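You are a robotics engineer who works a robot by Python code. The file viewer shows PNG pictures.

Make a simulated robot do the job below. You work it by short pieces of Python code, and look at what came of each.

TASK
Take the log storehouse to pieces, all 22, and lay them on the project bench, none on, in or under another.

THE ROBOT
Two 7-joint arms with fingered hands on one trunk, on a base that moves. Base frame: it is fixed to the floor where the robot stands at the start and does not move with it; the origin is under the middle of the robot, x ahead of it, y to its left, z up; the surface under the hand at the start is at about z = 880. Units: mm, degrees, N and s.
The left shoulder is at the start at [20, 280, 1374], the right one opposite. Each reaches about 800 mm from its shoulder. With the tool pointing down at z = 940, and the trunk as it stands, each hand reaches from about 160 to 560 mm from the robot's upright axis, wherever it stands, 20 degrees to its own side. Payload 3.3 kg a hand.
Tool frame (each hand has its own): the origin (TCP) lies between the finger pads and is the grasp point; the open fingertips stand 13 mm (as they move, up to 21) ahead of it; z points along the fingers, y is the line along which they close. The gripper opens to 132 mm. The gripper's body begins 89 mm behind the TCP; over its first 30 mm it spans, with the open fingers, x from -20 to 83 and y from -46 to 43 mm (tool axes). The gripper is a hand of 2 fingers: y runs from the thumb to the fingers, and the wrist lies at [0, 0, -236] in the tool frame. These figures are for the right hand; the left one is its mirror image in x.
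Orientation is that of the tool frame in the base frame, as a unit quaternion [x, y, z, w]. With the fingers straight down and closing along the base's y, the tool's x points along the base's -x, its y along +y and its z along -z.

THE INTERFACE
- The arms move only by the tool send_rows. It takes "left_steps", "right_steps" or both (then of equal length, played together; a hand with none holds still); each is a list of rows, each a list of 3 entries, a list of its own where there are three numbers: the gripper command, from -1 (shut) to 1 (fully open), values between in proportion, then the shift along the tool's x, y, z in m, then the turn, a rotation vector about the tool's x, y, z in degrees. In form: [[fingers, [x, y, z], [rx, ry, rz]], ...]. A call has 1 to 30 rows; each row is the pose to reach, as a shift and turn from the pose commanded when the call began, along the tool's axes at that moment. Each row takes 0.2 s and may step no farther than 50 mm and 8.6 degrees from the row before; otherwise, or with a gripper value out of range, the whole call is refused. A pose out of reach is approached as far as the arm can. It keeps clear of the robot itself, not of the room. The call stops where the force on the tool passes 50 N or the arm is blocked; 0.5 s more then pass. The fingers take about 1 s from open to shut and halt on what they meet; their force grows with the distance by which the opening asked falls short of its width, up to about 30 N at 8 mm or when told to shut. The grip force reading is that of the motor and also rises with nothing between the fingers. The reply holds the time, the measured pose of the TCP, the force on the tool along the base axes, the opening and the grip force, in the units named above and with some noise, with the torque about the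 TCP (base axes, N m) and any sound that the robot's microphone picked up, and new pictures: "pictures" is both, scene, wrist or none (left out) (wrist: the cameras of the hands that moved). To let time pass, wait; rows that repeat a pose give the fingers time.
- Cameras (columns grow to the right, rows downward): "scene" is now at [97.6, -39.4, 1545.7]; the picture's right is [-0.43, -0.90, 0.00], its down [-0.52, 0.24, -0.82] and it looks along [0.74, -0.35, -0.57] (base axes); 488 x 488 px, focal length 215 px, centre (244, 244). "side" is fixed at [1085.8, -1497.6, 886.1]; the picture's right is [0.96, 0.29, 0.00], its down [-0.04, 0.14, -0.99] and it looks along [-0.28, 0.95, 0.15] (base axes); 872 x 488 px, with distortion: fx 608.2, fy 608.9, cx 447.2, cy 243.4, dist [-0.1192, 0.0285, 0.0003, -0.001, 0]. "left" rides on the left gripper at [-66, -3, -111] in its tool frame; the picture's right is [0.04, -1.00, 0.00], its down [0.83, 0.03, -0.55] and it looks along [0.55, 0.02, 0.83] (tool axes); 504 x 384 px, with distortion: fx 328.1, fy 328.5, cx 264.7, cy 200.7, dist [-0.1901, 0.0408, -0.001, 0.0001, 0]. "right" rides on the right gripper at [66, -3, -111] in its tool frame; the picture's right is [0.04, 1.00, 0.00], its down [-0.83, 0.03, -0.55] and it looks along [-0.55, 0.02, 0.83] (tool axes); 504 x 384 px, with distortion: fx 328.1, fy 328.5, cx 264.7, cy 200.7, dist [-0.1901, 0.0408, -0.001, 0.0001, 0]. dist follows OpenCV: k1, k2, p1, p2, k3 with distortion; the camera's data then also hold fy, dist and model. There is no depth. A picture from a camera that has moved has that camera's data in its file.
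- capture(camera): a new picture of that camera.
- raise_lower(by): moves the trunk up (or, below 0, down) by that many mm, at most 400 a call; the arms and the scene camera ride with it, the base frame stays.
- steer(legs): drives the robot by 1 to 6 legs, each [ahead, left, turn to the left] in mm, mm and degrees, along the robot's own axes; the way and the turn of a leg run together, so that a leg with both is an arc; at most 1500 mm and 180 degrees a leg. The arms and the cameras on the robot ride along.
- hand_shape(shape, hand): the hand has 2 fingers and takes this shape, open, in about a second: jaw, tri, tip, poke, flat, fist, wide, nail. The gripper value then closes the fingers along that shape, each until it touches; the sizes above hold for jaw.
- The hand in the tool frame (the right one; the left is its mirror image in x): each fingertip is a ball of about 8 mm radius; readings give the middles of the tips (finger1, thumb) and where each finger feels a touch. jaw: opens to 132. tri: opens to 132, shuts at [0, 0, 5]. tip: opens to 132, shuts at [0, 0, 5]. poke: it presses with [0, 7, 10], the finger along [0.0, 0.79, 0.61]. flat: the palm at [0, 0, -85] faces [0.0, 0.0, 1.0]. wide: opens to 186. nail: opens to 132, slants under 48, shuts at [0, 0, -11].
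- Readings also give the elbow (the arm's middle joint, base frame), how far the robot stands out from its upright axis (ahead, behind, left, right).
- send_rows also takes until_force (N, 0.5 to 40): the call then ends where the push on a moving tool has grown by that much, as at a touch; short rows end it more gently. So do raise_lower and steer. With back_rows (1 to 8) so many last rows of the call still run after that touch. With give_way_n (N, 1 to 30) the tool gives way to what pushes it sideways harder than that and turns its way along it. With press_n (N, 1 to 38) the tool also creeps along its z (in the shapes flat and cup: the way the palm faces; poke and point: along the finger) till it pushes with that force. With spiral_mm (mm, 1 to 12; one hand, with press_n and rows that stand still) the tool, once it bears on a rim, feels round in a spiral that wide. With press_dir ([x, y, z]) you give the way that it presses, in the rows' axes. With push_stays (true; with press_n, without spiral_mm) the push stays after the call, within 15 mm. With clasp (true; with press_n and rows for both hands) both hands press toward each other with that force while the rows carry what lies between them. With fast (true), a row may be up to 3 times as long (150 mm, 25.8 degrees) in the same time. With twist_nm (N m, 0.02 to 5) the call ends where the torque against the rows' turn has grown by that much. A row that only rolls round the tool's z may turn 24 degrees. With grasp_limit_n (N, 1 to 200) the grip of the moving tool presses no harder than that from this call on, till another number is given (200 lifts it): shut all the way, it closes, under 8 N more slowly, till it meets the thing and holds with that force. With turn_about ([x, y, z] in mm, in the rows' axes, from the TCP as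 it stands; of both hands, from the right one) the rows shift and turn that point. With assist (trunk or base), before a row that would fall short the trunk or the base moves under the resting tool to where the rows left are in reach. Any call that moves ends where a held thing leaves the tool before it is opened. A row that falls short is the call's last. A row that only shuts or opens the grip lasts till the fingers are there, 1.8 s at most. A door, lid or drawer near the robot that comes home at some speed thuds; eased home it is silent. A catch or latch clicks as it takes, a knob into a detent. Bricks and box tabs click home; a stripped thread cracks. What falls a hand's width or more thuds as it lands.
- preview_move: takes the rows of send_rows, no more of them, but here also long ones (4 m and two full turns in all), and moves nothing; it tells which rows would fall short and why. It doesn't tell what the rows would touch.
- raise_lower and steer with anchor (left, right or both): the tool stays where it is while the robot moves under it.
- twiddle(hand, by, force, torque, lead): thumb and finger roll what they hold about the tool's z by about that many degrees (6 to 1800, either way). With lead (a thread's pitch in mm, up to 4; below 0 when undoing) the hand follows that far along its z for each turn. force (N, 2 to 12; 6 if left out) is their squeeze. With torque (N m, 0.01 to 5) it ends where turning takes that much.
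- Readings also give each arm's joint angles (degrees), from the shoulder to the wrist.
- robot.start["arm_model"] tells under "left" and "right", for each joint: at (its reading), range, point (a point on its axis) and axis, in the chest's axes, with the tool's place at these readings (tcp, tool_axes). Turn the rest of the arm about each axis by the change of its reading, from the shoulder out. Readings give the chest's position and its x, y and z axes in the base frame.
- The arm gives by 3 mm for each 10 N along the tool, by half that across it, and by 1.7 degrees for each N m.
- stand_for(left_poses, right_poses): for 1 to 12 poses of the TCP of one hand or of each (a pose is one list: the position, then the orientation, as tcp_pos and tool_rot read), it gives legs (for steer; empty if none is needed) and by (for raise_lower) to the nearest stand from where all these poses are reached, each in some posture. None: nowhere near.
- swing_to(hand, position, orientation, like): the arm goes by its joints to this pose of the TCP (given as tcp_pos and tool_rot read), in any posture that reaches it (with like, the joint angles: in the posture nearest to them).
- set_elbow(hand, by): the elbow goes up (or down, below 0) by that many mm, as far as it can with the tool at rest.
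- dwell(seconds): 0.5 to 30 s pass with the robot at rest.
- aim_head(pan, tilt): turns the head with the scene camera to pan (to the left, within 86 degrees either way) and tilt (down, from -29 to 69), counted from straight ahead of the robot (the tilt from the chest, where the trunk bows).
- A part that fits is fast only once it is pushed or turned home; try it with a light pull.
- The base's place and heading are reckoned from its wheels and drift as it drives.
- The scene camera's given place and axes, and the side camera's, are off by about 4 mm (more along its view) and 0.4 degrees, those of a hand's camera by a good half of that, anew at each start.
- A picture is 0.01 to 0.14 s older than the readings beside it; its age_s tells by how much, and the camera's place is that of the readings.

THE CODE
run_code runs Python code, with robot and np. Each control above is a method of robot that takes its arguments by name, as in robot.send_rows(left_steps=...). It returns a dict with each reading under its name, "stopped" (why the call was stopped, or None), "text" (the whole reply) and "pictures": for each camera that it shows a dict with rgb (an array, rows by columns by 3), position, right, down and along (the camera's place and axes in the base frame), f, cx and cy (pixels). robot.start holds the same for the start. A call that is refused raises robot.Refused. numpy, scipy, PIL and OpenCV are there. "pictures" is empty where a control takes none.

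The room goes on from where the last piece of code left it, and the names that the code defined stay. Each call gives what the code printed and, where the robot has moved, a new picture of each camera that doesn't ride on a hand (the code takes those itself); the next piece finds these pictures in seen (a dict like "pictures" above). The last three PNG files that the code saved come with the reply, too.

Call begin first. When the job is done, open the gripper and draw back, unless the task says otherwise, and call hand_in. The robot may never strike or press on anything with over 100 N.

Request:
begin()

```text
The code runs in /workdir/runs/start0.
t: 0.0
left_tcp_pos: [406.0, 64.1, 1296.0]
left_tool_rot: [0.001, 1.0, 0.0, 0.001]
left_ft_force: [0.0, 0.3, -0.8]
left_wrist_torque: [-0.01, -0.01, 0.01]
left_finger_gap: 131.9
left_grip_force: 0.0
left_shape: jaw
left_fingertips: [[0.3, 74.6, 5.5], [0.2, -74.5, 4.9]]
left_joint angles: [135.1, -10.9, -118.1, 61.3, -83.5, 55.4, -116.2]
left_elbow: [230.2, 199.6, 1566.0]
right_tcp_pos: [464.7, -325.1, 1189.0]
right_tool_rot: [-0.001, 1.0, 0.001, 0.0]
right_ft_force: [0.3, 0.3, 0.4]
right_wrist_torque: [0.01, 0.01, 0.03]
right_finger_gap: 131.9
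right_grip_force: 0.1
right_shape: jaw
right_fingertips: [[0.5, 74.7, 5.2], [-0.5, -73.3, 4.7]]
right_joint angles: [117.6, -17.5, 114.6, 71.6, 83.8, 29.4, 129.9]
right_elbow: [278.9, -219.1, 1494.9]
trunk travel left (down, up): [-655.0, 106.0]
robot x, y, heading: [-0.4, -0.5, 0.0]
stands out: [515.0, 280.0, 340.0, 409.0]
chest position: [6.6, -0.8, 1372.4]
chest axes: [[1.0, 0.0, -0.006], [0.0, 1.0, 0.0009], [0.006, -0.0009, 1.0]]
head pan, tilt: [-25.3, 34.8]
at 0 s; pictures: scene, side
```

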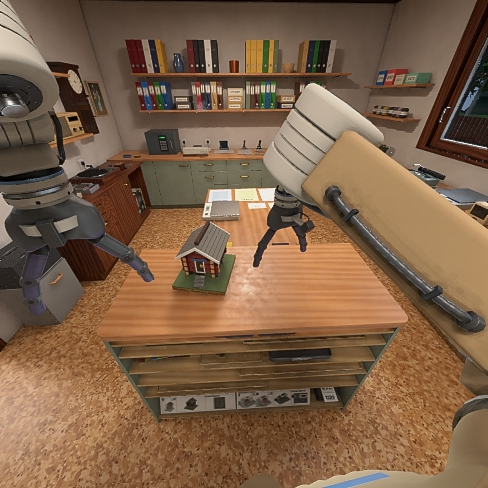

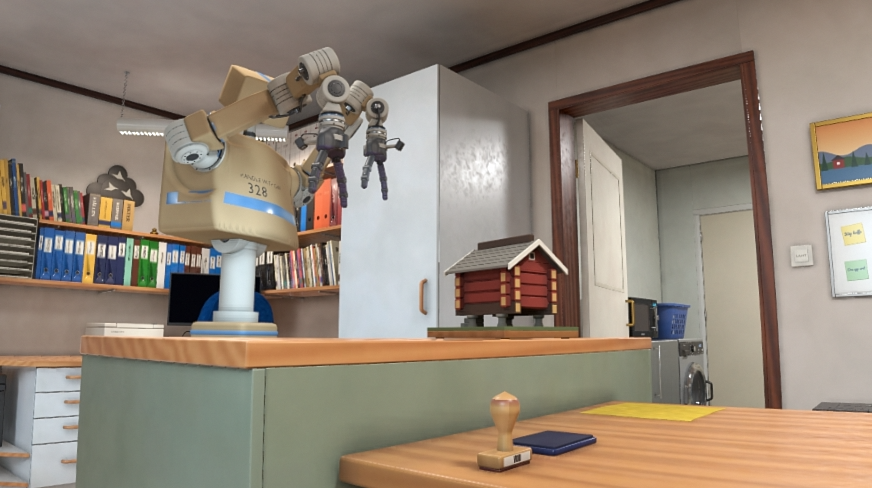

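```python
import pprint, cv2
from PIL import Image
print({k:(v if k not in('pictures','text') else None) for k,v in robot.start.items()})
print(robot.start['pictures'].keys())
for c in ['scene','side','left','right']:
    r=robot.capture(camera=c)
    p=r['pictures'][c]
    print(c,{k:v for k,v in p.items() if k!='rgb'})
    if c=='scene':
        Image.fromarray(p['rgb'][195:315,145:265]).resize((960,960),Image.BICUBIC).save('a.png')
    if c=='side':
        Image.fromarray(p['rgb'][215:355,415:595]).resize((1080,840),Image.BICUBIC).save('b.png')
    if c=='left': L=p['rgb']
    if c=='right': Image.fromarray(np.hstack([L,p['rgb']])).save('c.png')
```

```text
{'stopped': None, 'text': None, 't': 0.0, 'left_tcp_pos': [406.0, 64.1, 1296.0], 'left_tool_rot': [0.001, 1.0, 0.0, 0.001], 'left_ft_force': [0.0, 0.3, -0.8], 'left_wrist_torque': [-0.01, -0.01, 0.01], 'left_finger_gap': 131.9, 'left_grip_force': 0.0, 'left_shape': 'jaw', 'left_fingertips': [[0.3, 74.6, 5.5], [0.2, -74.5, 4.9]], 'left_joint angles': [135.1, -10.9, -118.1, 61.3, -83.5, 55.4, -116.2], 'left_elbow': [230.2, 199.6, 1566.0], 'right_tcp_pos': [464.7, -325.1, 1189.0], 'right_tool_rot': [-0.001, 1.0, 0.001, 0.0], 'right_ft_force': [0.3, 0.3, 0.4], 'right_wrist_torque': [0.01, 0.01, 0.03], 'right_finger_gap': 131.9, 'right_grip_force': 0.1, 'right_shape': 'jaw', 'right_fingertips': [[0.5, 74.7, 5.2], [-0.5, -73.3, 4.7]], 'right_joint angles': [117.6, -17.5, 114.6, 71.6, 83.8, 29.4, 129.9], 'right_elbow': [278.9, -219.1, 1494.9], 'trunk travel left (down, up)': [-655.0, 106.0], 'robot x, y, heading': [-0.4, -0.5, 0.0], 'stands out': [515.0, 280.0, 340.0, 409.0], 'chest position': [6.6, -0.8, 1372.4], 'chest axes': [[1.0, 0.0, -0.006], [0.0, 1.0, 0.0009], [0.006, -0.0009, 1.0]], 'head pan, tilt': [-25.3, 34.8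], 'pictures': None, 'arm_model': {'left': {'at': [135.1, -10.86, -118.1, 61.31, -83.46, 55.43, -116.19], 'range': [[-66.0, 170.0], [-23.0, 147.0], [-147.0, 147.0], [2.0, 144.0], [-84.0, 84.0], [-115.0, 115.0], [-172.0, 172.0]], 'point': [[14.3, 215.4, 0.8], [14.3, 281.4, 0.7], [74.6, 265.0, 61.8], [221.5, 202.2, 191.5], [339.2, 40.9, 203.5], [391.9, 66.6, 163.8], [392.5, 66.5, 108.8]], 'axis': [[0.0, -1.0, 0.0009], [-0.7113, 0.0006, 0.7029], [-0.6903, 0.1878, -0.6988], [0.6898, 0.4621, -0.5573], [-0.5008, -0.2513, -0.8283], [-0.4409, 0.8976, -0.0058], [-0.0103, 0.0014, 0.9999]], 'slides': [False, False, False, False, False, False, False], 'tcp': [394.4, 66.2, -72.5], 'tool_axes': [[-0.9999, 0.0004, -0.0103], [0.0005, 1.0, -0.0014], [0.0103, -0.0014, -0.9999]]}, 'right': {'at': [117.57, -17.47, 114.58, 71.57, 83.78, 29.44, 129.89], 'range': [[-66.0, 170.0], [-23.0, 147.0], [-147.0, 147.0], [2.0, 144.0], [-84.0, 84.0], [-115.0, 115.0], [-172.0, 172.0]], 'point': [[14.3, -212.9, 1.2], [14.3, -279.0, 1.2], [88.0, -252.7, 40.1], [272.3, -216.0, 123.9], [425.7, -344.4, 120.8], [453.0, -322.1, 59.4], [453.6, -322.1, 4.4]], 'axis': [[0.0, -1.0, 0.0009], [0.4664, -0.0008, -0.8846], [0.8437, 0.3007, 0.4446], [0.3137, 0.396, -0.863], [0.6628, 0.5595, 0.4976], [-0.6419, 0.7667, -0.007], [0.0099, -0.0009, -1.0]], 'slides': [False, False, False, False, False, False, False], 'tcp': [455.3, -322.3, -177.0], 'tool_axes': [[-1.0, -0.0009, -0.0099], [-0.0009, 1.0, -0.0009], [0.0099, -0.0009, -1.0]]}}}
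dict_keys(['scene', 'right', 'left', 'side'])
scene {'position': array([  97.6,  -39.4, 1545.7]), 'right': array([-0.4268, -0.9043,  0.001 ]), 'down': array([-0.5196,  0.2444, -0.8187]), 'along': array([ 0.7401, -0.35  , -0.5742]), 'f': 215.4, 'cx': 244.0, 'cy': 244.0, 'age_s': 0.013}
side {'position': array([ 1085.8, -1497.6,   886.1]), 'right': array([0.9583, 0.2857, 0.    ]), 'down': array([-0.0423,  0.1419, -0.989 ]), 'along': array([-0.2826,  0.9477,  0.1481]), 'f': 608.2, 'cx': 447.2, 'cy': 243.4, 'fy': 608.9, 'dist': array([-0.1192,  0.0285,  0.0003, -0.001 ,  0.    ]), 'model': 'radial', 'age_s': 0.091}
left {'position': array([ 472.4,   61.2, 1406.3]), 'right': array([-4.060e-02, -9.991e-01, -1.000e-04]), 'down': array([-0.833 ,  0.0338,  0.5523]), 'along': array([-0.5518,  0.0225, -0.8337]), 'f': 328.1, 'cx': 264.7, 'cy': 200.7, 'fy': 328.5, 'dist': array([-1.901e-01,  4.080e-02, -1.000e-03,  1.000e-04,  0.000e+00]), 'model': 'radial', 'age_s': 0.028}
right {'position': array([ 398.3, -326.3, 1300.1]), 'right': array([-0.0429,  0.9991,  0.001 ]), 'down': array([0.8328, 0.0352, 0.5524]), 'along': array([ 0.5519,  0.0246, -0.8336]), 'f': 328.1, 'cx': 264.7, 'cy': 200.7, 'fy': 328.5, 'dist': array([-1.901e-01,  4.080e-02, -1.000e-03,  1.000e-04,  0.000e+00]), 'model': 'radial', 'age_s': 0.021}
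at 0 s; pictures: a.png, b.png, c.png
```

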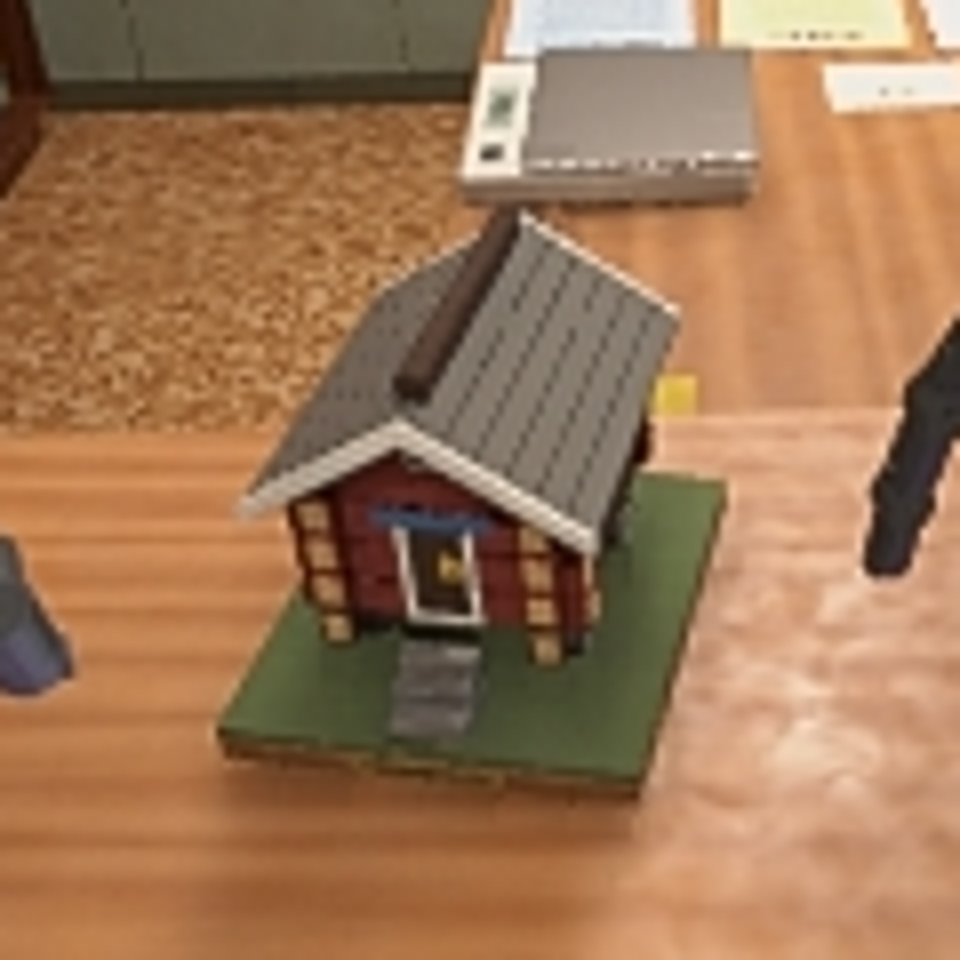

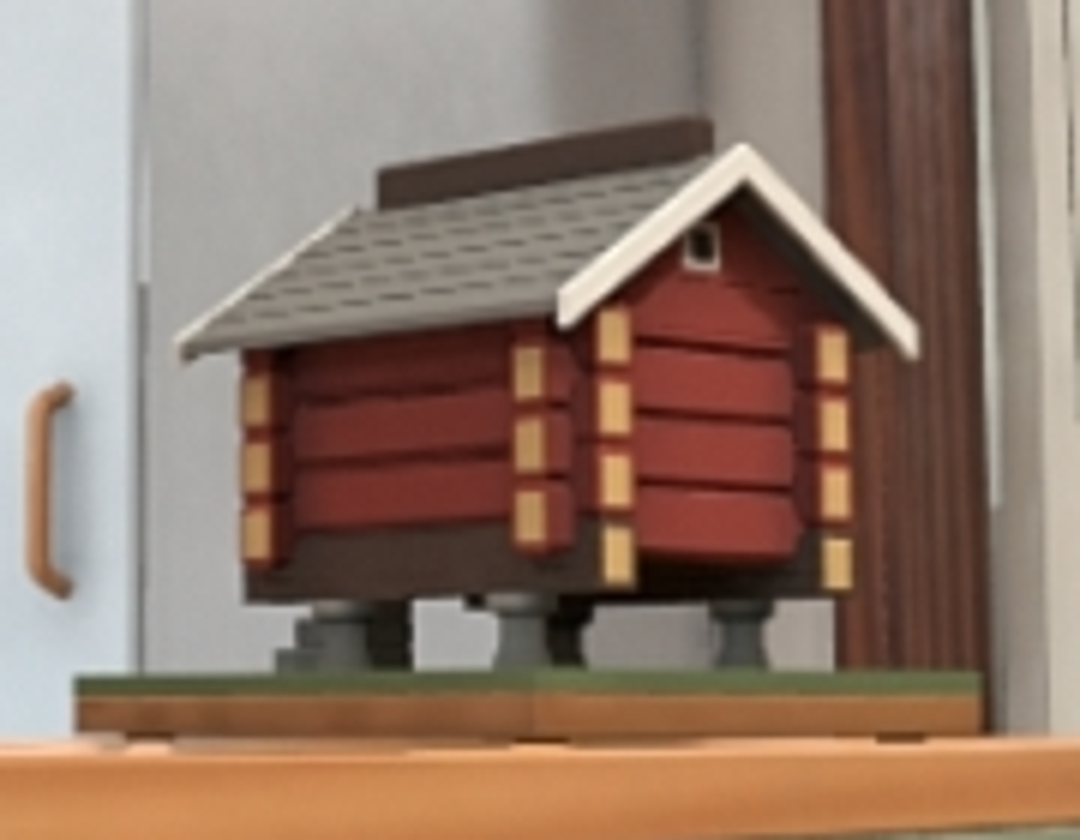

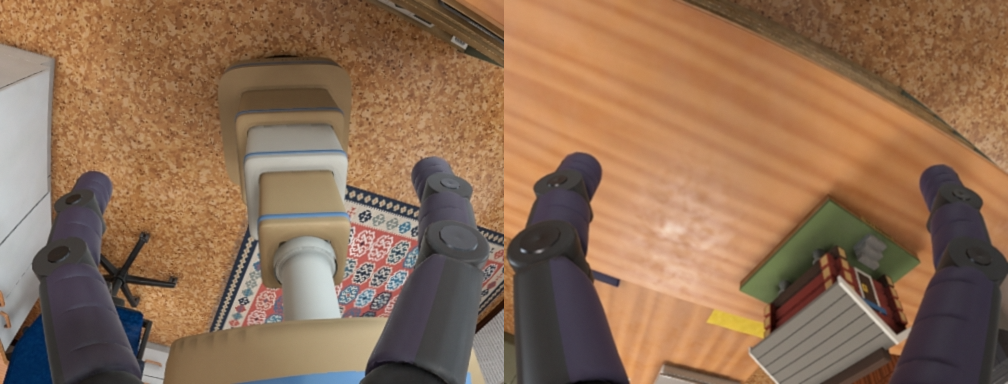

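```python
from scipy.spatial.transform import Rotation as Rot
def Kd(p):
    K=np.array([[p['f'],0,p['cx']],[0,p.get('fy',p['f']),p['cy']],[0,0,1.]])
    return K,np.array(p.get('dist',np.zeros(5)),float)
def Rc(p): return np.array([p['right'],p['down'],p['along']]).T
def ray(p,u,v):
    K,d=Kd(p)
    x=cv2.undistortPointsIter(np.array([[[u,v]]],float),K,d,None,None,(3,50,1e-9))[0,0]
    r=Rc(p)@np.array([x[0],x[1],1.]); return r/np.linalg.norm(r)
def onz(p,u,v,z):
    r=ray(p,u,v); o=np.array(p['position']); return o+r*(z-o[2])/r[2]
def proj(p,P):
    P=np.atleast_2d(np.array(P,float)); K,d=Kd(p)
    X=(P-p['position'])@Rc(p)
    return cv2.projectPoints(X,np.zeros(3),np.zeros(3),K,d)[0][:,0]
def tri(obs):
    A=np.zeros((3,3));b=np.zeros(3)
    for p,u,v in obs:
        r=ray(p,u,v);M=np.eye(3)-np.outer(r,r);A+=M;b+=M@p['position']
    X=np.linalg.solve(A,b)
    return X,[np.round(proj(p,X)[0]-[u,v],1) for p,u,v in obs]
np.set_printoptions(precision=1,suppress=True,linewidth=150)
S=robot.start['pictures']['scene']; D=robot.start['pictures']['side']
for n,(u,v) in dict(nl=(97,334),nr=(408,320),fr=(355,243),fl=(141,249)).items(): print(n,onz(S,u,v,880))
for n,(u,v) in dict(nl=(220,725),nr=(642,778),fr=(725,480)).items(): print(n,onz(S,145+u/8,195+v/8,900))
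print(tri([(S,145+642/8,195+778/8),(D,415+75/6,215+678/6)]))
print(tri([(S,145+725/8,195+480/8),(D,415+533/6,215+672/6)]))
print(tri([(S,145+525/8,195+215/8),(D,415+745/6,215+145/6)]))
print(tri([(S,145+400/8,195+420/8),(D,415+355/6,215+207/6)]))
Image.fromarray(S['rgb'][320:430,90:410]).resize((1600,550),Image.BICUBIC).save('a.png')
```

```text
nl [688.7 228.7 880. ]
nr [ 276.6 -774.6  880. ]
fr [ 708.  -993.9  880. ]
fl [1142.8   59.4  880. ]
nl [786.1 -41.7 900. ]
nr [ 660.8 -223.9  900. ]
fr [ 862.9 -356.3  900. ]
(array([ 661. , -224. ,  899.9]), [array([ 0., -0.]), array([-0.1,  0. ])])
(array([ 858.6, -355.3,  901.1]), [array([0.2, 0.4]), array([ 0.7, -0.8])])
(array([ 915. , -262.9, 1079.4]), [array([0., 0.]), array([-0., -0.])])
(array([ 749.8, -150. , 1081.1]), [array([0.1, 0.4]), array([ 0.4, -0.6])])
at 0 s; pictures: a.png
```

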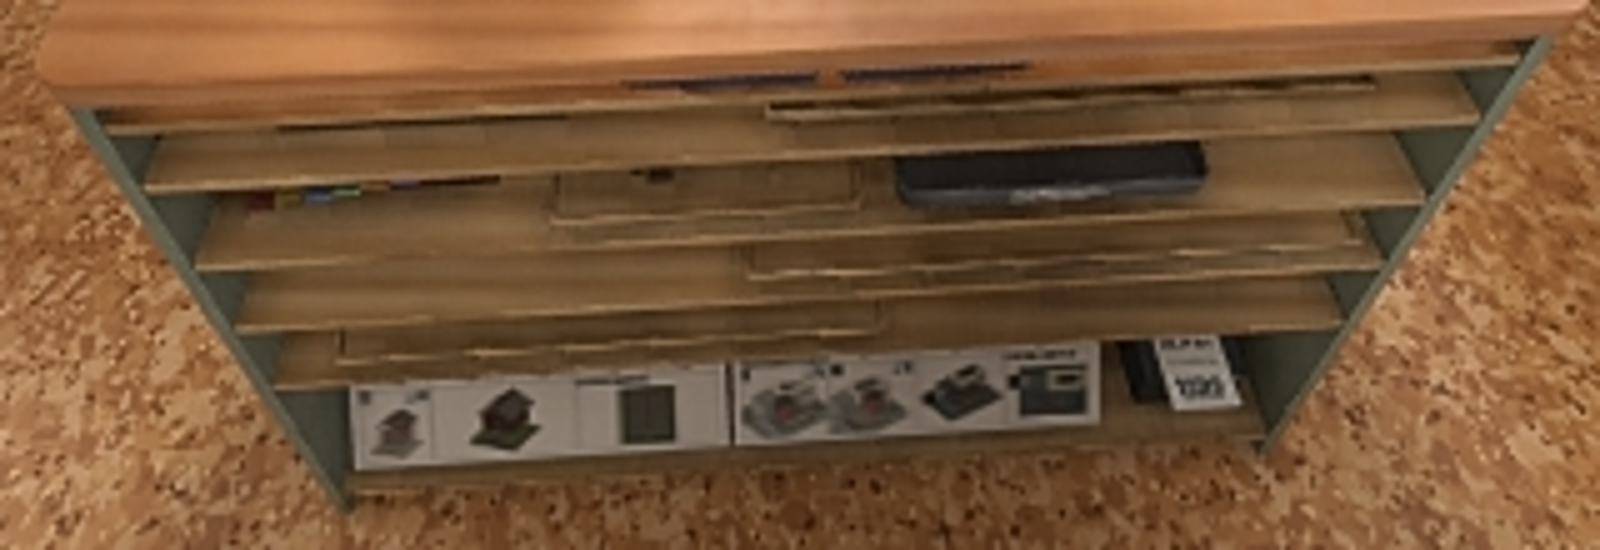

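```python
AM=robot.start['arm_model']
def fk(hand,q,all=False):
    m=AM[hand]; R=np.eye(3); t=np.zeros(3); pts=[]
    for i in range(7):
        a=np.array(m['axis'][i]);a=a/np.linalg.norm(a);p=np.array(m['point'][i])
        pts.append(R@p+t)
        Ri=Rot.from_rotvec(a*np.radians(q[i]-m['at'][i])).as_matrix()
        t=t+R@(p-Ri@p); R=R@Ri
    P=R@np.array(m['tcp'])+t; Rt=R@np.array(m['tool_axes']).T
    return (P,Rt,pts) if all else (P,Rt)
for q4 in [2,10,20,30,45,60,90,120,144]:
    q=list(AM['right']['at']);q[3]=q4
    P,Rt,pts=fk('right',q,True)
    print(q4,np.linalg.norm(pts[5]-pts[1]),np.linalg.norm(P-pts[5]))
P,Rt,pts=fk('right',[0,0,0,0,0,0,0],True);print(np.array(pts),P,np.round(Rt,2))
Lp=robot.capture(camera='left')['pictures']['left']
Image.fromarray(Lp['rgb'][30:330,170:400]).resize((920,1200),Image.BICUBIC).save('a.png')
for z in [0,100,200,300]:
    print(z,[onz(Lp,u,v,z) for u,v in [(220,72),(285,57),(350,72),(228,170)]])
```

```text
2 502.76527051844675 236.41127299686877
10 504.9260309238486 236.41127299686872
20 504.3327338526907 236.41127299686877
30 500.0854729776721 236.41127299686875
45 486.95326956310186 236.41127299686875
60 465.9511087175266 236.41127299686877
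90 402.2115861201981 236.41127299686875
120 314.49000549064795 236.4112729968687
144 233.56558698057117 236.41127299686877
[[  14.3 -212.9    1.2]
 [  14.2 -279.     1.3]
 [  14.7 -279.   -86.1]
 [  43.8 -279.2 -289.8]
 [  16.4 -279.3 -488. ]
 [  16.6 -279.4 -558.8]
 [  16.8 -279.4 -613.8]] [  17.5 -279.5 -795.2] [[-0.  1.  0.]
 [ 1.  0. -0.]
 [-0.  0. -1.]]
0 [array([194.6, 260.1,   0. ]), array([244.1, -12.8,   0. ]), array([ 177.5, -287.3,    0. ]), array([-272.6,  270.1,    0. ])]
100 [array([214.4, 246. , 100. ]), array([260.3,  -7.5, 100. ]), array([ 198.5, -262.5,  100. ]), array([-219.6,  255.2,  100. ])]
200 [array([234.1, 231.8, 200. ]), array([276.5,  -2.2, 200. ]), array([ 219.5, -237.8,  200. ]), array([-166.7,  240.4,  200. ])]
300 [array([253.9, 217.7, 300. ]), array([292.8,   3. , 300. ]), array([ 240.4, -213. ,  300. ]), array([-113.7,  225.5,  300. ])]
at 0 s; pictures: a.png
```

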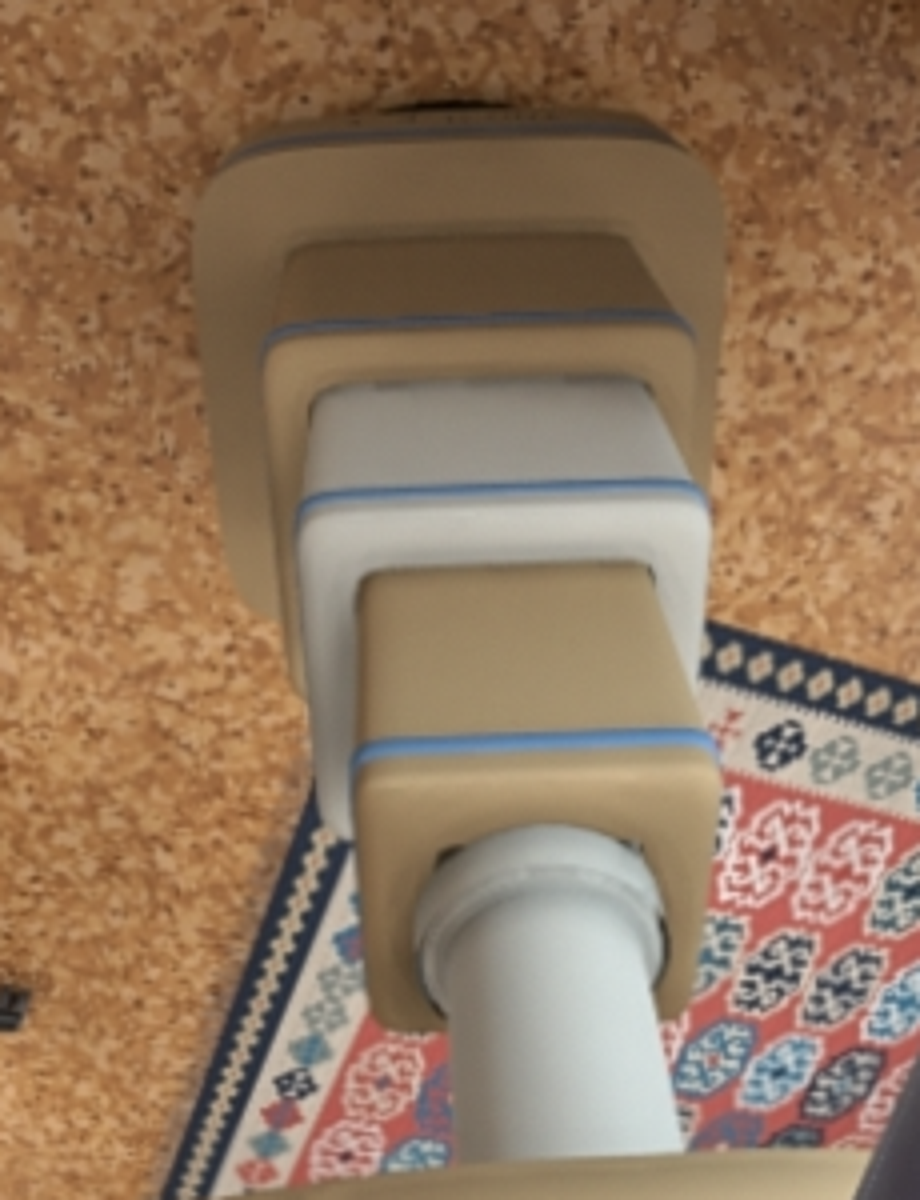

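```python
import time
def qdown(yaw):
    # tool z down; yaw=0: tool y along +y, x along -x
    return Rot.from_euler('z',yaw,degrees=True)*Rot.from_quat([0,1,0,0])
poses=[[826,-200,1100]+list(qdown(-34).as_quat()),[890,-240,950]+list(qdown(56).as_quat())]
try:
    print(robot.stand_for(right_poses=poses)['text'])
except Exception as e: print(e)
r=robot.raise_lower(by=-120); print(r['text'])
```

```text
legs: [[300.0, 75.0, 0.0], [0.0, 0.0, 30.0]]
by: -100.0
t: 2.1
left_tcp_pos: [404.2, 62.8, 1175.9]
left_tool_rot: [0.001, 1.0, 0.001, 0.001]
left_ft_force: [0.5, 0.5, -0.4]
left_wrist_torque: [0.04, -0.01, 0.02]
left_finger_gap: 131.9
left_grip_force: 0.0
left_shape: jaw
left_fingertips: [[0.3, 74.6, 5.5], [0.2, -74.5, 4.9]]
left_joint angles: [142.3, -9.7, -127.5, 71.8, -62.3, 62.0, -100.5]
left_elbow: [213.7, 210.0, 1465.0]
right_tcp_pos: [465.5, -324.0, 1070.2]
right_tool_rot: [-0.001, 1.0, 0.001, -0.001]
right_ft_force: [0.1, 0.0, -0.6]
right_wrist_torque: [0.01, 0.0, 0.04]
right_finger_gap: 131.9
right_grip_force: 0.0
right_shape: jaw
right_fingertips: [[0.5, 74.7, 5.2], [-0.5, -73.3, 4.7]]
right_joint angles: [118.2, -17.8, 114.3, 72.3, 83.8, 29.2, 129.4]
right_elbow: [284.6, -217.6, 1376.6]
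trunk travel left (down, up): [-535.0, 226.0]
robot x, y, heading: [-0.4, -0.5, 0.0]
stands out: [514.0, 280.0, 339.0, 409.0]
chest position: [7.0, -1.5, 1254.6]
chest axes: [[0.9999, 0.0, -0.0167], [0.0, 1.0, 0.0008], [0.0167, -0.0008, 0.9999]]
head pan, tilt: [-25.3, 34.8]
at 2 s; pictures: scene, side
```

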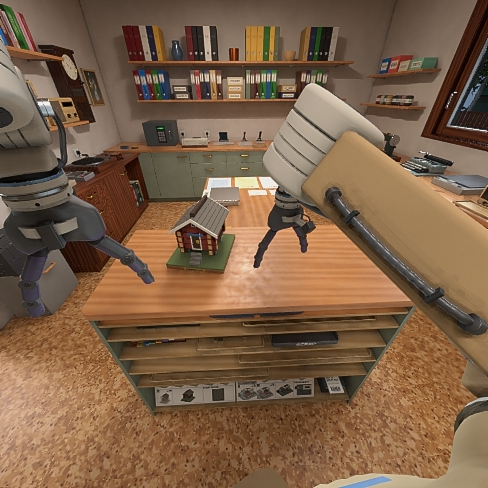

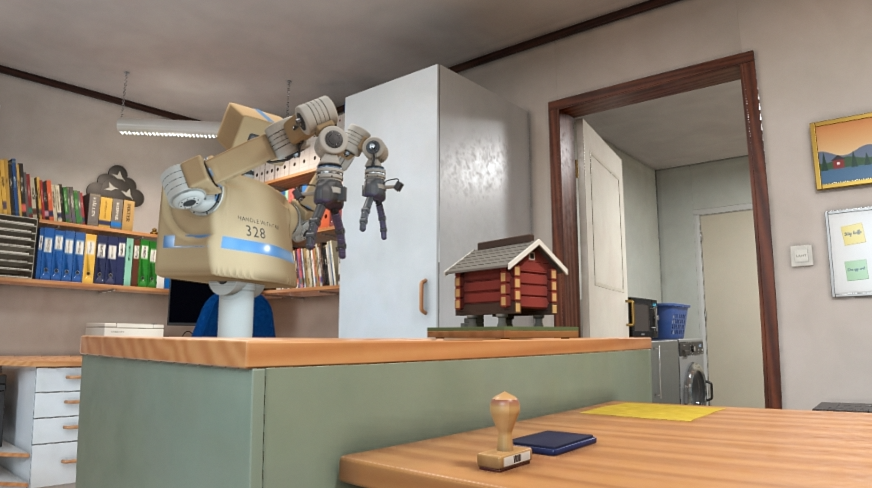

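```python
from scipy.optimize import least_squares
def ik(hand,P,Rm,q0,w=0.0):
    lo=np.array(AM[hand]['range'])[:,0]+1;hi=np.array(AM[hand]['range'])[:,1]-1
    q0=np.clip(q0,lo+.01,hi-.01)
    def f(q):
        p,R=fk(hand,q)
        return np.r_[(p-P),Rot.from_matrix(R@Rm.T).as_rotvec()*300,w*(q-q0)]
    s=least_squares(f,q0,bounds=(lo,hi),max_nfev=60)
    return s.x,np.linalg.norm(s.fun[:6])
rng=np.random.default_rng(0)
t0=time.time()
for P in [(0,-680,-320),(200,-620,-320),(-200,-620,-320),(350,-450,-360),(-300,-450,-360)]:
  for yaw in [-90]:
    sols=[]
    for k in range(8):
        q0=np.array([rng.uniform(*r) for r in AM['right']['range']])
        q,e=ik('right',np.array(P,float),qdown(yaw).as_matrix(),q0)
        if e<1: sols.append((q,fk('right',q,True)[2][3]))
    print(P,yaw)
    for q,e in sols: print('   ',q,e)
print(time.time()-t0)
ims=[]
for pan in [80,-80]:
    r=robot.aim_head(pan=pan,tilt=40); ims.append(r['pictures']['scene']['rgb'])
Image.fromarray(np.hstack(ims)).save('a.png')
r=robot.aim_head(pan=-22,tilt=45)
```

```text
(0, -680, -320) -90
    [ 85.7 125.8 -93.9  87.1 -82.9   2.8  51.4] [-133.  -531.7   10.1]
    [-64.  121.9 -88.7  91.4  65.8  12.9 117.8] [ 131.  -541.2   58.2]
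(200, -620, -320) -90
    [ 17.7 104.3 -41.2  95.8 -66.   11.3  91. ] [  18.1 -565.7   59.2]
    [120.9  32.1 116.8  99.4  42.7  19.3 136.8] [ 220.6 -454.9  111.1]
    [ 16.7 104.6 -40.8  95.9 -65.4  11.6  91.2] [  18.7 -565.4   60.8]
    [116.1  30.4 113.5  98.4  50.1  17.2 139.8] [ 232.6 -448.6   96.9]
(-200, -620, -320) -90
    [150.3  87.2  36.8  86.6  82.9   2.9  94.8] [  -6.9 -570.7   10.2]
    [  52.5  145.7 -125.8   96.4  -29.4   24.5   44.2] [-176.8 -462.   126.1]
    [149.3  87.3  37.6  86.5  83.    2.8  94.8] [  -6.9 -570.7    9.8]
(350, -450, -360) -90
    [ 79.8  63.3 -88.7  92.4 -82.5  -4.7 118.7] [ 168.  -526.5  -24.9]
    [-63.7 126.9  31.1  98.5 -51.3  10.3 130.7] [ 191.9 -503.2   62.9]
    [-64.7 126.   33.2  98.2 -52.9   9.8 130. ] [ 190.3 -505.4   59.2]
    [ 79.4  63.3 -88.1  92.3 -82.8  -4.9 118.6] [ 167.9 -526.5  -25.7]
    [ 79.1  63.3 -87.7  92.3 -82.9  -5.  118.6] [ 167.8 -526.5  -26.2]
(-300, -450, -360) -90
    [102.  112.9  86.5  98.9  83.   -5.8  58.7] [-122.3 -536.3  -26.3]
    [101.6 112.9  87.   98.9  82.8  -5.7  58.7] [-122.4 -536.3  -25.7]
2.84368896484375
at 9 s; pictures: scene, side, a.png
```

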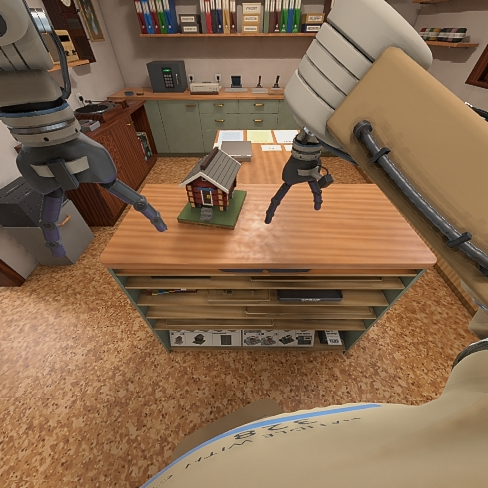

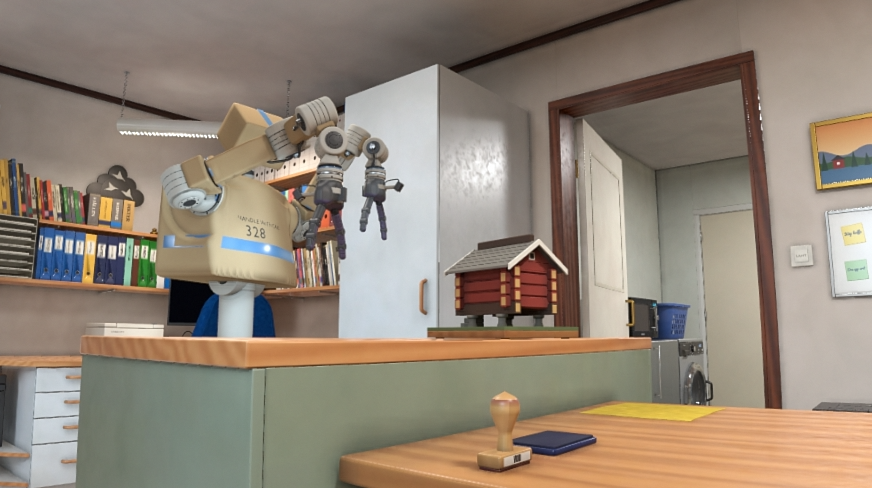

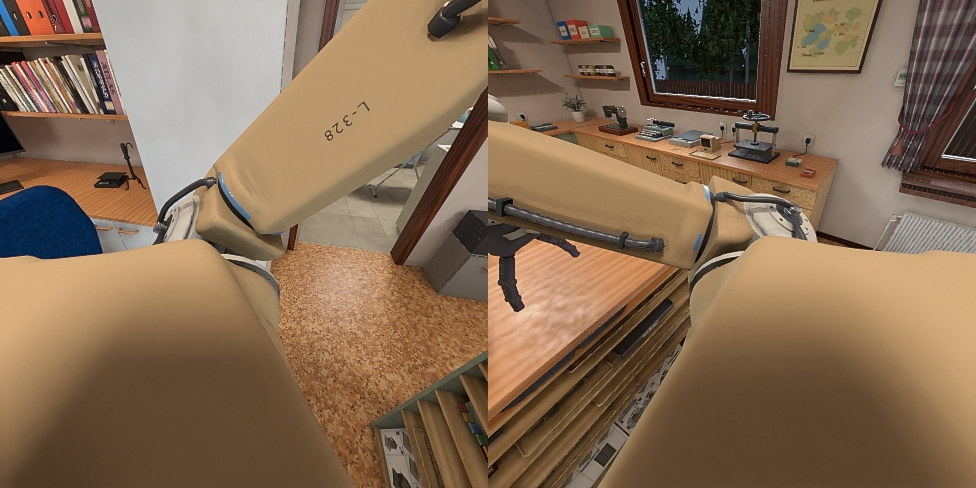

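```python
A0=np.radians(-22.3)
RB=np.array([[np.cos(A0),-np.sin(A0),0],[np.sin(A0),np.cos(A0),0],[0,0,1]])
toB=lambda P:np.array(P)@RB
frB=lambda P:RB@np.array(P,float)
for u,v in [(158,421),(343,409)]: print(toB(onz(S,u,v,0)))
S2=seen['scene']
for u,v in [(99,261),(437,263),(376,183),(147,185)]: print(toB(onz(S2,u,v,880)))
r=robot.raise_lower(by=100)
r=robot.steer(legs=[[0,0,-80]])
def pose(r): return np.array(r['robot x, y, heading'])
def goto_base(r,uv,head):
    x,y,h=pose(r); T=frB([uv[0],uv[1],0])[:2]-[x,y]; c,s=np.cos(np.radians(h)),np.sin(np.radians(h))
    legs=[[c*T[0]+s*T[1],-s*T[0]+c*T[1],0]]
    if abs(head-h)>0.7: legs.append([0,0,head-h])
    return robot.steer(legs=[[float(a) for a in l] for l in legs])
r=goto_base(r,(140,-76),-80)
print(r['text'])
r=robot.aim_head(pan=45,tilt=45)
Lp=robot.capture(camera='left')['pictures']['left']
Image.fromarray(Lp['rgb']).resize((1008,768),Image.BICUBIC).save('a.png')
```

```text
[560.  470.9  -0. ]
[ 561.5 -617.     0. ]
[548.6 475.5 880. ]
[ 545.9 -609.1  880. ]
[1047.3 -628.   880. ]
[1022.   473.2  880. ]
t: 16.7
left_tcp_pos: [234.6, -515.8, 1274.3]
left_tool_rot: [0.644, 0.765, 0.0, 0.0]
left_ft_force: [0.2, 0.9, -0.1]
left_wrist_torque: [0.01, 0.01, 0.01]
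left_finger_gap: 131.9
left_grip_force: 0.0
left_shape: jaw
left_fingertips: [[0.3, 74.6, 5.5], [0.2, -74.5, 4.9]]
left_joint angles: [145.5, -10.4, -134.6, 75.4, -46.6, 65.4, -90.4]
left_elbow: [342.3, -287.7, 1574.6]
right_tcp_pos: [-137.8, -641.1, 1168.6]
right_tool_rot: [0.644, 0.765, 0.001, 0.0]
right_ft_force: [0.0, -0.2, -0.7]
right_wrist_torque: [-0.01, 0.0, -0.01]
right_finger_gap: 131.9
right_grip_force: 0.1
right_shape: jaw
right_fingertips: [[0.5, 74.7, 5.2], [-0.5, -73.3, 4.7]]
right_joint angles: [117.9, -17.3, 115.0, 71.5, 83.7, 29.9, 130.0]
right_elbow: [-62.5, -439.3, 1474.4]
trunk travel left (down, up): [-633.0, 128.0]
robot x, y, heading: [101.0, -128.8, -80.1]
stands out: [514.0, 302.0, 339.0, 409.0]
chest position: [103.3, -133.5, 1351.9]
chest axes: [[0.1698, -0.9855, -0.0066], [0.9855, 0.1698, 0.0012], [0.0, -0.0067, 1.0]]
head pan, tilt: [-22.0, 45.0]
at 18 s; pictures: scene, side, a.png
```

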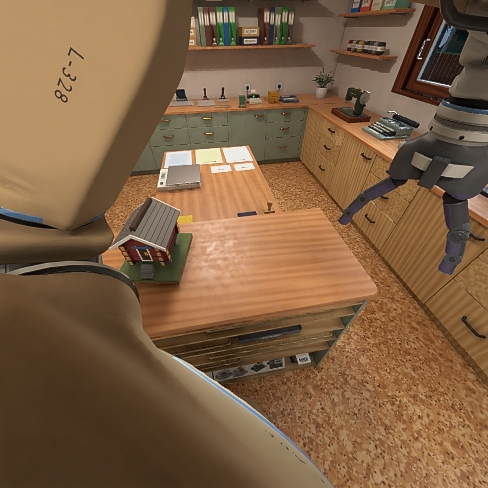

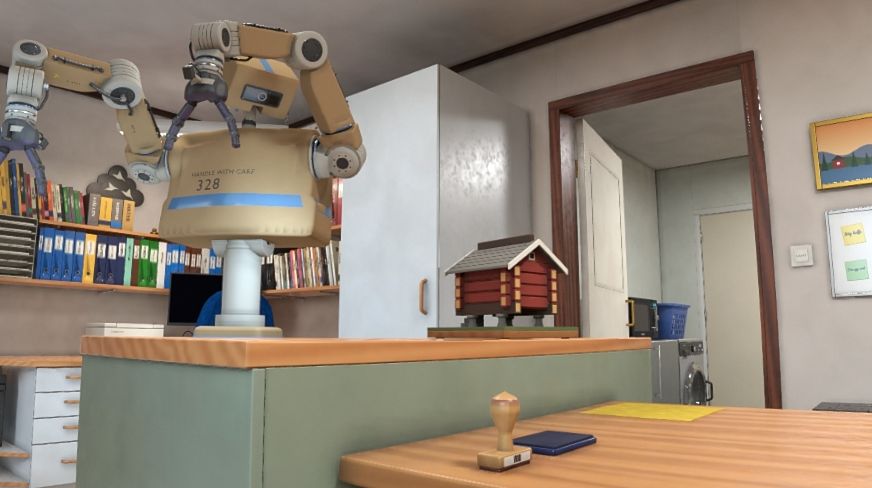

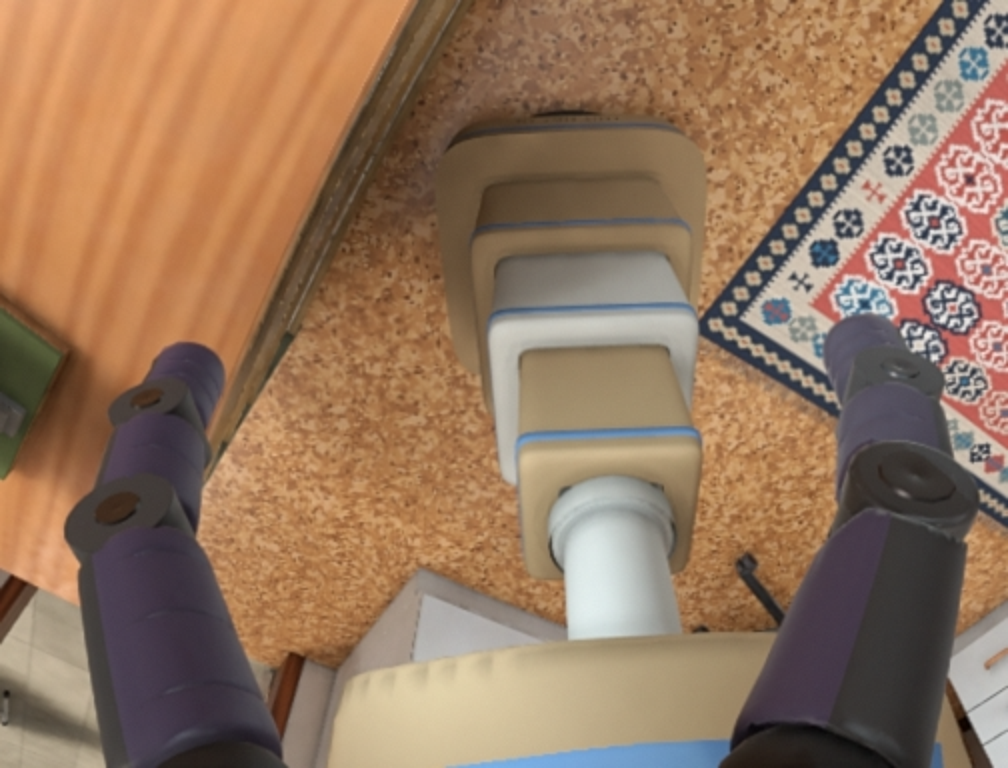

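```python
for z in [50,150,250]:
    print(z,[toB(onz(Lp,u/2,v/2,z))[:2] for u,v in [(438,190),(441,160),(450,138),(470,122),(455,330)]])
print('edge',[toB(onz(Lp,u/2,v/2,880))[:2] for u,v in [(412,0),(300,215),(228,390)]])
print('floor',[toB(onz(Lp,u/2,v/2,0))[:2] for u,v in [(470,0),(350,230),(292,342)]])
S3=seen['scene']
print('counter',[toB(onz(S3,u,v,0))[:2] for u,v in [(302,163),(385,275),(487,370)]])
```

```text
50 [array([429.1, -32.7]), array([451.3, -91.3]), array([ 455.4, -139.5]), array([ 435.2, -186.6]), array([253.1, 239.9])]
150 [array([430.4, -63.6]), array([ 450.9, -117.7]), array([ 454.6, -162.3]), array([ 435.9, -205.9]), array([267.5, 188.7])]
250 [array([431.6, -94.4]), array([ 450.5, -144.2]), array([ 453.9, -185.2]), array([ 436.7, -225.2]), array([281.9, 137.5])]
edge [array([ 517.9, -403.8]), array([ 529.6, -217.1]), array([536. , -20.9])]
floor [array([ 545.1, -385.1]), array([561.9, 157.2]), array([584.1, 492.5])]
counter [array([ 3245.2, -1739.1]), array([ 1052.5, -1543.3]), array([  273.6, -1668.9])]
at 18 s; pictures: none, as the robot has not moved
```

```python
print([toB(onz(S3,u,v,880))[:2] for u,v in [(380,292),(322,209),(150,335)]])
ST={}
def upd(r):
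    for k,v in r.items():
        if k not in('pictures','text'): ST[k]=v
    return r
r=upd(robot.steer(legs=[[60*np.cos(np.radians(55)),60*np.sin(np.radians(55)),0]]))
print(r['stopped'],r['robot x, y, heading'])
H='left'
def cur():
    return np.array(ST[H+'_tcp_pos'],float),Rot.from_quat(ST[H+'_tool_rot'])
def rows_to(P0,R0,way,g,step=40,astep=8):
    # way: list of (P,R) in base frame; rows relative to P0,R0
    rows=[];Pa,Ra=P0,R0
    for P,R in way:
        d=np.linalg.norm(P-Pa); rv=(Ra.inv()*R).as_rotvec(); a=np.degrees(np.linalg.norm(rv))
        n=max(1,int(np.ceil(max(d/step,a/astep))))
        for i in range(1,n+1):
            Pi=Pa+(P-Pa)*i/n; Ri=Ra*Rot.from_rotvec(rv*i/n)
            rows.append([float(g),[float(x) for x in R0.inv().apply(Pi-P0)/1000],[float(x) for x in (R0.inv()*Ri).as_rotvec(degrees=True)]])
        Pa,Ra=P,R
    return rows
P0,R0=cur()
print(toB(P0))
for yaw in [-80,-40,0,40,-120,-160]:
    rows=rows_to(P0,R0,[(frB([640,-100,1250]),qdown(yaw))],1)
    print(yaw,len(rows),robot.preview_move(left_steps=rows)['text'])
```

```text
[array([ 516.3, -644.7]), array([ 991.7, -677.3]), array([541.2,  99.6])]
None [158.3, -151.8, -80.5]
[ 473.1 -390.9 1274.6]
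-80 9 every row is in reach
left fingertips at the last pose, as now bent (base frame): [[628.0, -322.0, 1246.0], [481.0, -347.0, 1246.0]]
-40 9 every row is in reach
left fingertips at the last pose, as now bent (base frame): [[603.0, -278.0, 1246.0], [507.0, -392.0, 1246.0]]
0 11 every row is in reach
left fingertips at the last pose, as now bent (base frame): [[555.0, -260.0, 1246.0], [555.0, -409.0, 1246.0]]
40 16 every row is in reach
left fingertips at the last pose, as now bent (base frame): [[508.0, -277.0, 1246.0], [603.0, -392.0, 1246.0]]
-120 9 every row is in reach
left fingertips at the last pose, as now bent (base frame): [[619.0, -371.0, 1246.0], [490.0, -297.0, 1246.0]]
-160 10 left hand would fall short: row 9, 10 (row 9: joint 1, 7 at its end (1 is at the shoulder); short by 20.0 mm and 5.0 degrees; another posture of the arm reaches the last pose; with assist the robot looks for a place from which the rows are in reach)
left fingertips at the last pose, as now bent (base frame): [[580.0, -404.0, 1246.0], [530.0, -264.0, 1246.0]]
at 20 s; pictures: scene, side
```

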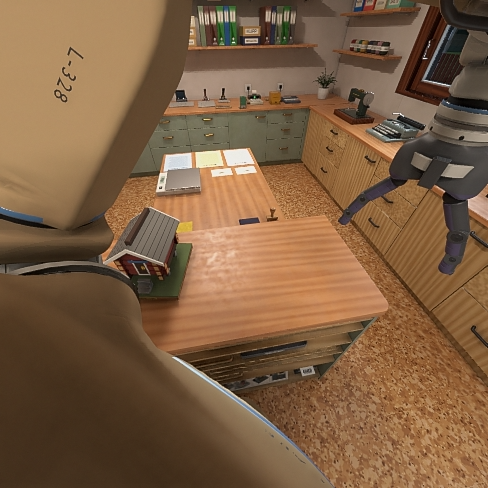

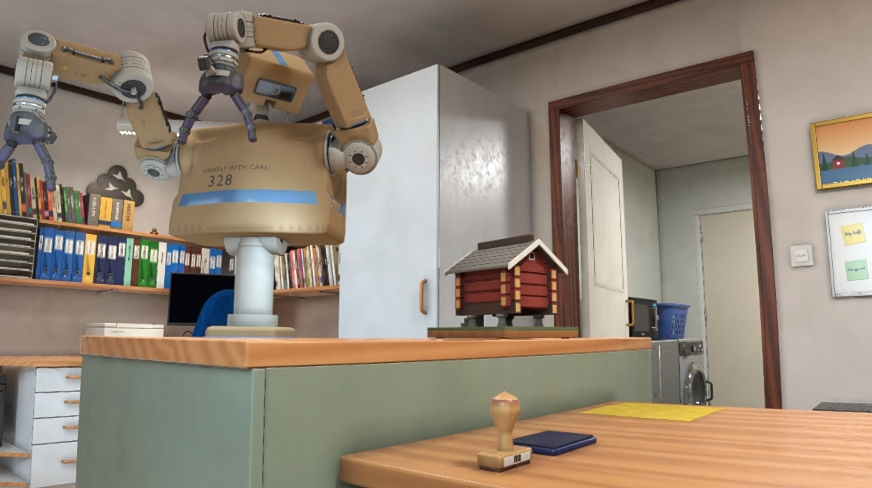

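```python
G=[1.0]
def send(rows,**kw):
    r=upd(robot.send_rows(**{H+'_steps':rows},**kw))
    if r['stopped']: print('STOPPED:',r['stopped'])
    return r
def yaw_of(R):
    x=-R.as_matrix()[:,0]; return np.degrees(np.arctan2(x[1],x[0]))
def move(way,g=None,step=40,astep=8,check=True,**kw):
    if g is None: g=G[0]
    G[0]=g
    way=[(np.array(P,float),R) for P,R in way]
    P0,R0=cur(); rows=rows_to(P0,R0,way,g,step,astep)
    if len(rows)>30:
        if len(way)==1:
            P,R=way[0]; Rm=R0*Rot.from_rotvec((R0.inv()*R).as_rotvec()/2)
            way=[((P0+P)/2,Rm),(P,R)]
        k=len(way)//2
        r=move(way[:k],g,step,astep,check,**kw)
        if r['stopped']: return r
        return move(way[k:],g,step,astep,check,**kw)
    if check:
        t=robot.preview_move(**{H+'_steps':rows})['text']
        if not t.startswith('every row'): raise RuntimeError(t)
    return send(rows,**kw)
PICS={}
def snap(name,cam=None):
    r=upd(robot.capture(camera=cam or H)); p=r['pictures'][cam or H]; p=dict(p); p['tcp']=cur(); PICS[name]=p; return p
def show(p,fn='a.png',s=2,box=None):
    im=p['rgb'] if isinstance(p,dict) else p
    if box: im=im[box[1]:box[3],box[0]:box[2]]
    Image.fromarray(im).resize((int(im.shape[1]*s),int(im.shape[0]*s)),Image.BICUBIC).save(fn)
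def stat():
    P,R=cur(); print('tcp',P,'B',toB(P),'yaw %.1f'%yaw_of(R),'q',ST[H+'_joint angles'],'elb',ST[H+'_elbow'],'F',ST[H+'_ft_force'],'gap',ST[H+'_finger_gap'],'grip',ST[H+'_grip_force'],'chest',ST['chest position'])
HC=np.array([815,-228.])
def dirv(a): return np.array([np.cos(np.radians(a)),np.sin(np.radians(a)),0])
r=move([(frB([640,-150,1250]),qdown(0)),(np.r_[HC,1200]+dirv(144)*170,qdown(100))]); stat()
r=move([(np.r_[HC,1170]+dirv(144)*190,qdown(144))]); stat()
p=snap('f1'); show(p,'a.png')
r=move([(np.r_[HC,1200]+dirv(54)*150,qdown(54))]); stat()
p=snap('l1'); show(p,'b.png')
```

```text
Traceback (most recent call last):
  File "code9", line 37, in <module>
    r=move([(frB([640,-150,1250]),qdown(0)),(np.r_[HC,1200]+dirv(144)*170,qdown(100))]); stat()
  File "code9", line 24, in move
    if not t.startswith('every row'): raise RuntimeError(t)
                                      ^^^^^^^^^^^^^^^^^^^^^
RuntimeError: left hand would fall short: row 14, 15, 16, 17, 18, 19, 20, 21, 22, 23, 24 (row 14: joint 1, 5 at its end (1 is at the shoulder); short by 5.0 mm and 1.0 degrees; another posture of the arm reaches the last pose; with assist the robot looks for a place from which the rows are in reach)
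left fingertips at the last pose, as now bent (base frame): [[606.0, -140.0, 1195.0], [753.0, -115.0, 1195.0]]
at 20 s; pictures: scene, side
```

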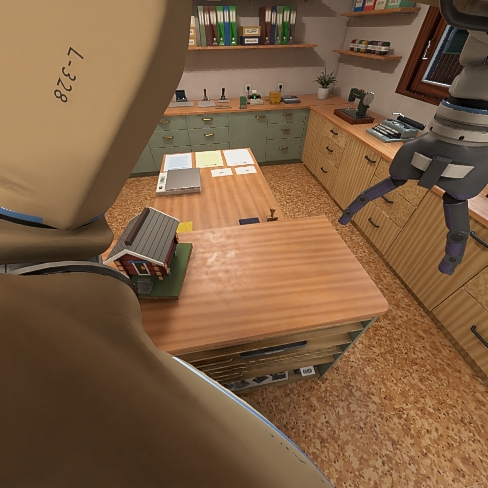

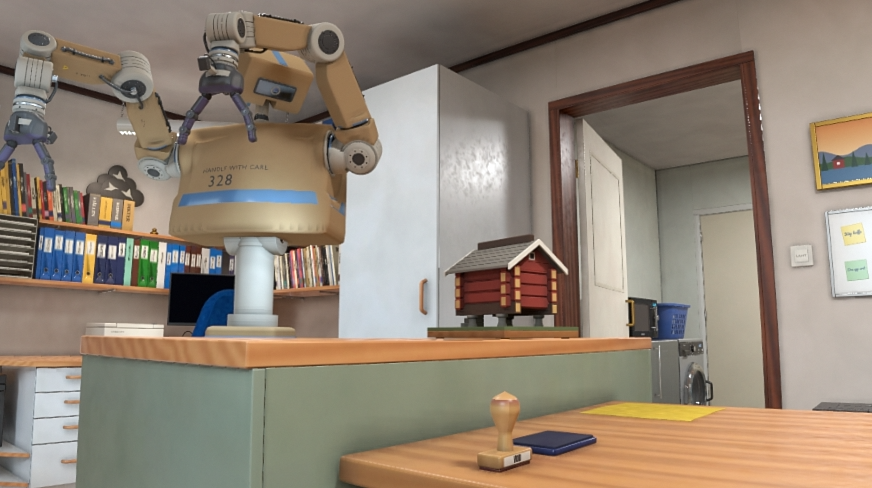

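```python
def to_chest(P,R=None,dz=0):
    C=np.array(ST['chest position'])+[0,0,dz]; Ax=np.array(ST['chest axes']).T
    return (np.array(P)-C)@Ax, (None if R is None else Ax.T@R.as_matrix())
sh=np.array(ST['chest position'])+np.array(ST['chest axes']).T@np.array(AM['left']['point'][1]); print('shoulder',sh,toB(sh),'house',toB(np.r_[HC,0]))
qf=np.array([130,20,-115,80,-50,30,-60.])
t0=time.time()
for z in [1200,1050,900]:
    print('z',z)
    for u in [1000,900,800,700,600]:
        line=''
        for v in [400,300,200,100,0,-100,-200,-300,-400]:
            Pc,Rm=to_chest(frB([u,v,z]),qdown(20))
            q,e=ik('left',Pc,Rm,qf,0.02)
            line+=(' %4d/%3d'%(q[0],q[1]) if e<1.5 else '     -   ')
        print(u,line)
print(time.time()-t0)
```

```text
shoulder [ 436.8 -127.1 1352.1] [ 452.3   48.2 1352.1] house [840.6  98.3   0. ]
z 1200
1000      -        -        -        -        -        -        -        -        -   
900      -        -        -        -        -        -        -        -        -   
800    20/131     -        -        -        -        -     134/ 39     -        -   
700    50/145     -        -        -        -     160/ 58  140/ 43  128/ 24     -   
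600      -        -        -        -        -        -     142/ 38  130/ 22  122/ -1
z 1050
1000      -        -        -        -        -        -        -        -        -   
900      -      10/105   48/ 98   -8/105  127/ 72  116/ 54  101/ 33     -        -   
800    50/119   71/124   78/118   70/107     -     127/ 66  115/ 46  105/ 24     -   
700    55/139   72/143   81/135   77/118     -     129/ 66  119/ 46  109/ 28  101/  2
600    40/145   28/145     -        -        -        -     119/ 36  111/ 23  103/  4
z 900
1000      -        -        -        -        -        -        -        -        -   
900      -      15/ 80   82/ 84   91/ 77   90/ 64   85/ 49     -        -        -   
800      -      80/109   86/107   98/ 97  102/ 77   95/ 58   89/ 41   81/ 16     -   
700    80/125   70/122   78/119   90/106  100/ 81   97/ 58   92/ 41   87/ 24     -   
600    78/141   69/133   71/124   85/106   88/ 71   92/ 47   91/ 32   87/ 19   82/ -2
10.558204889297485
at 20 s; pictures: none, as the robot has not moved
```

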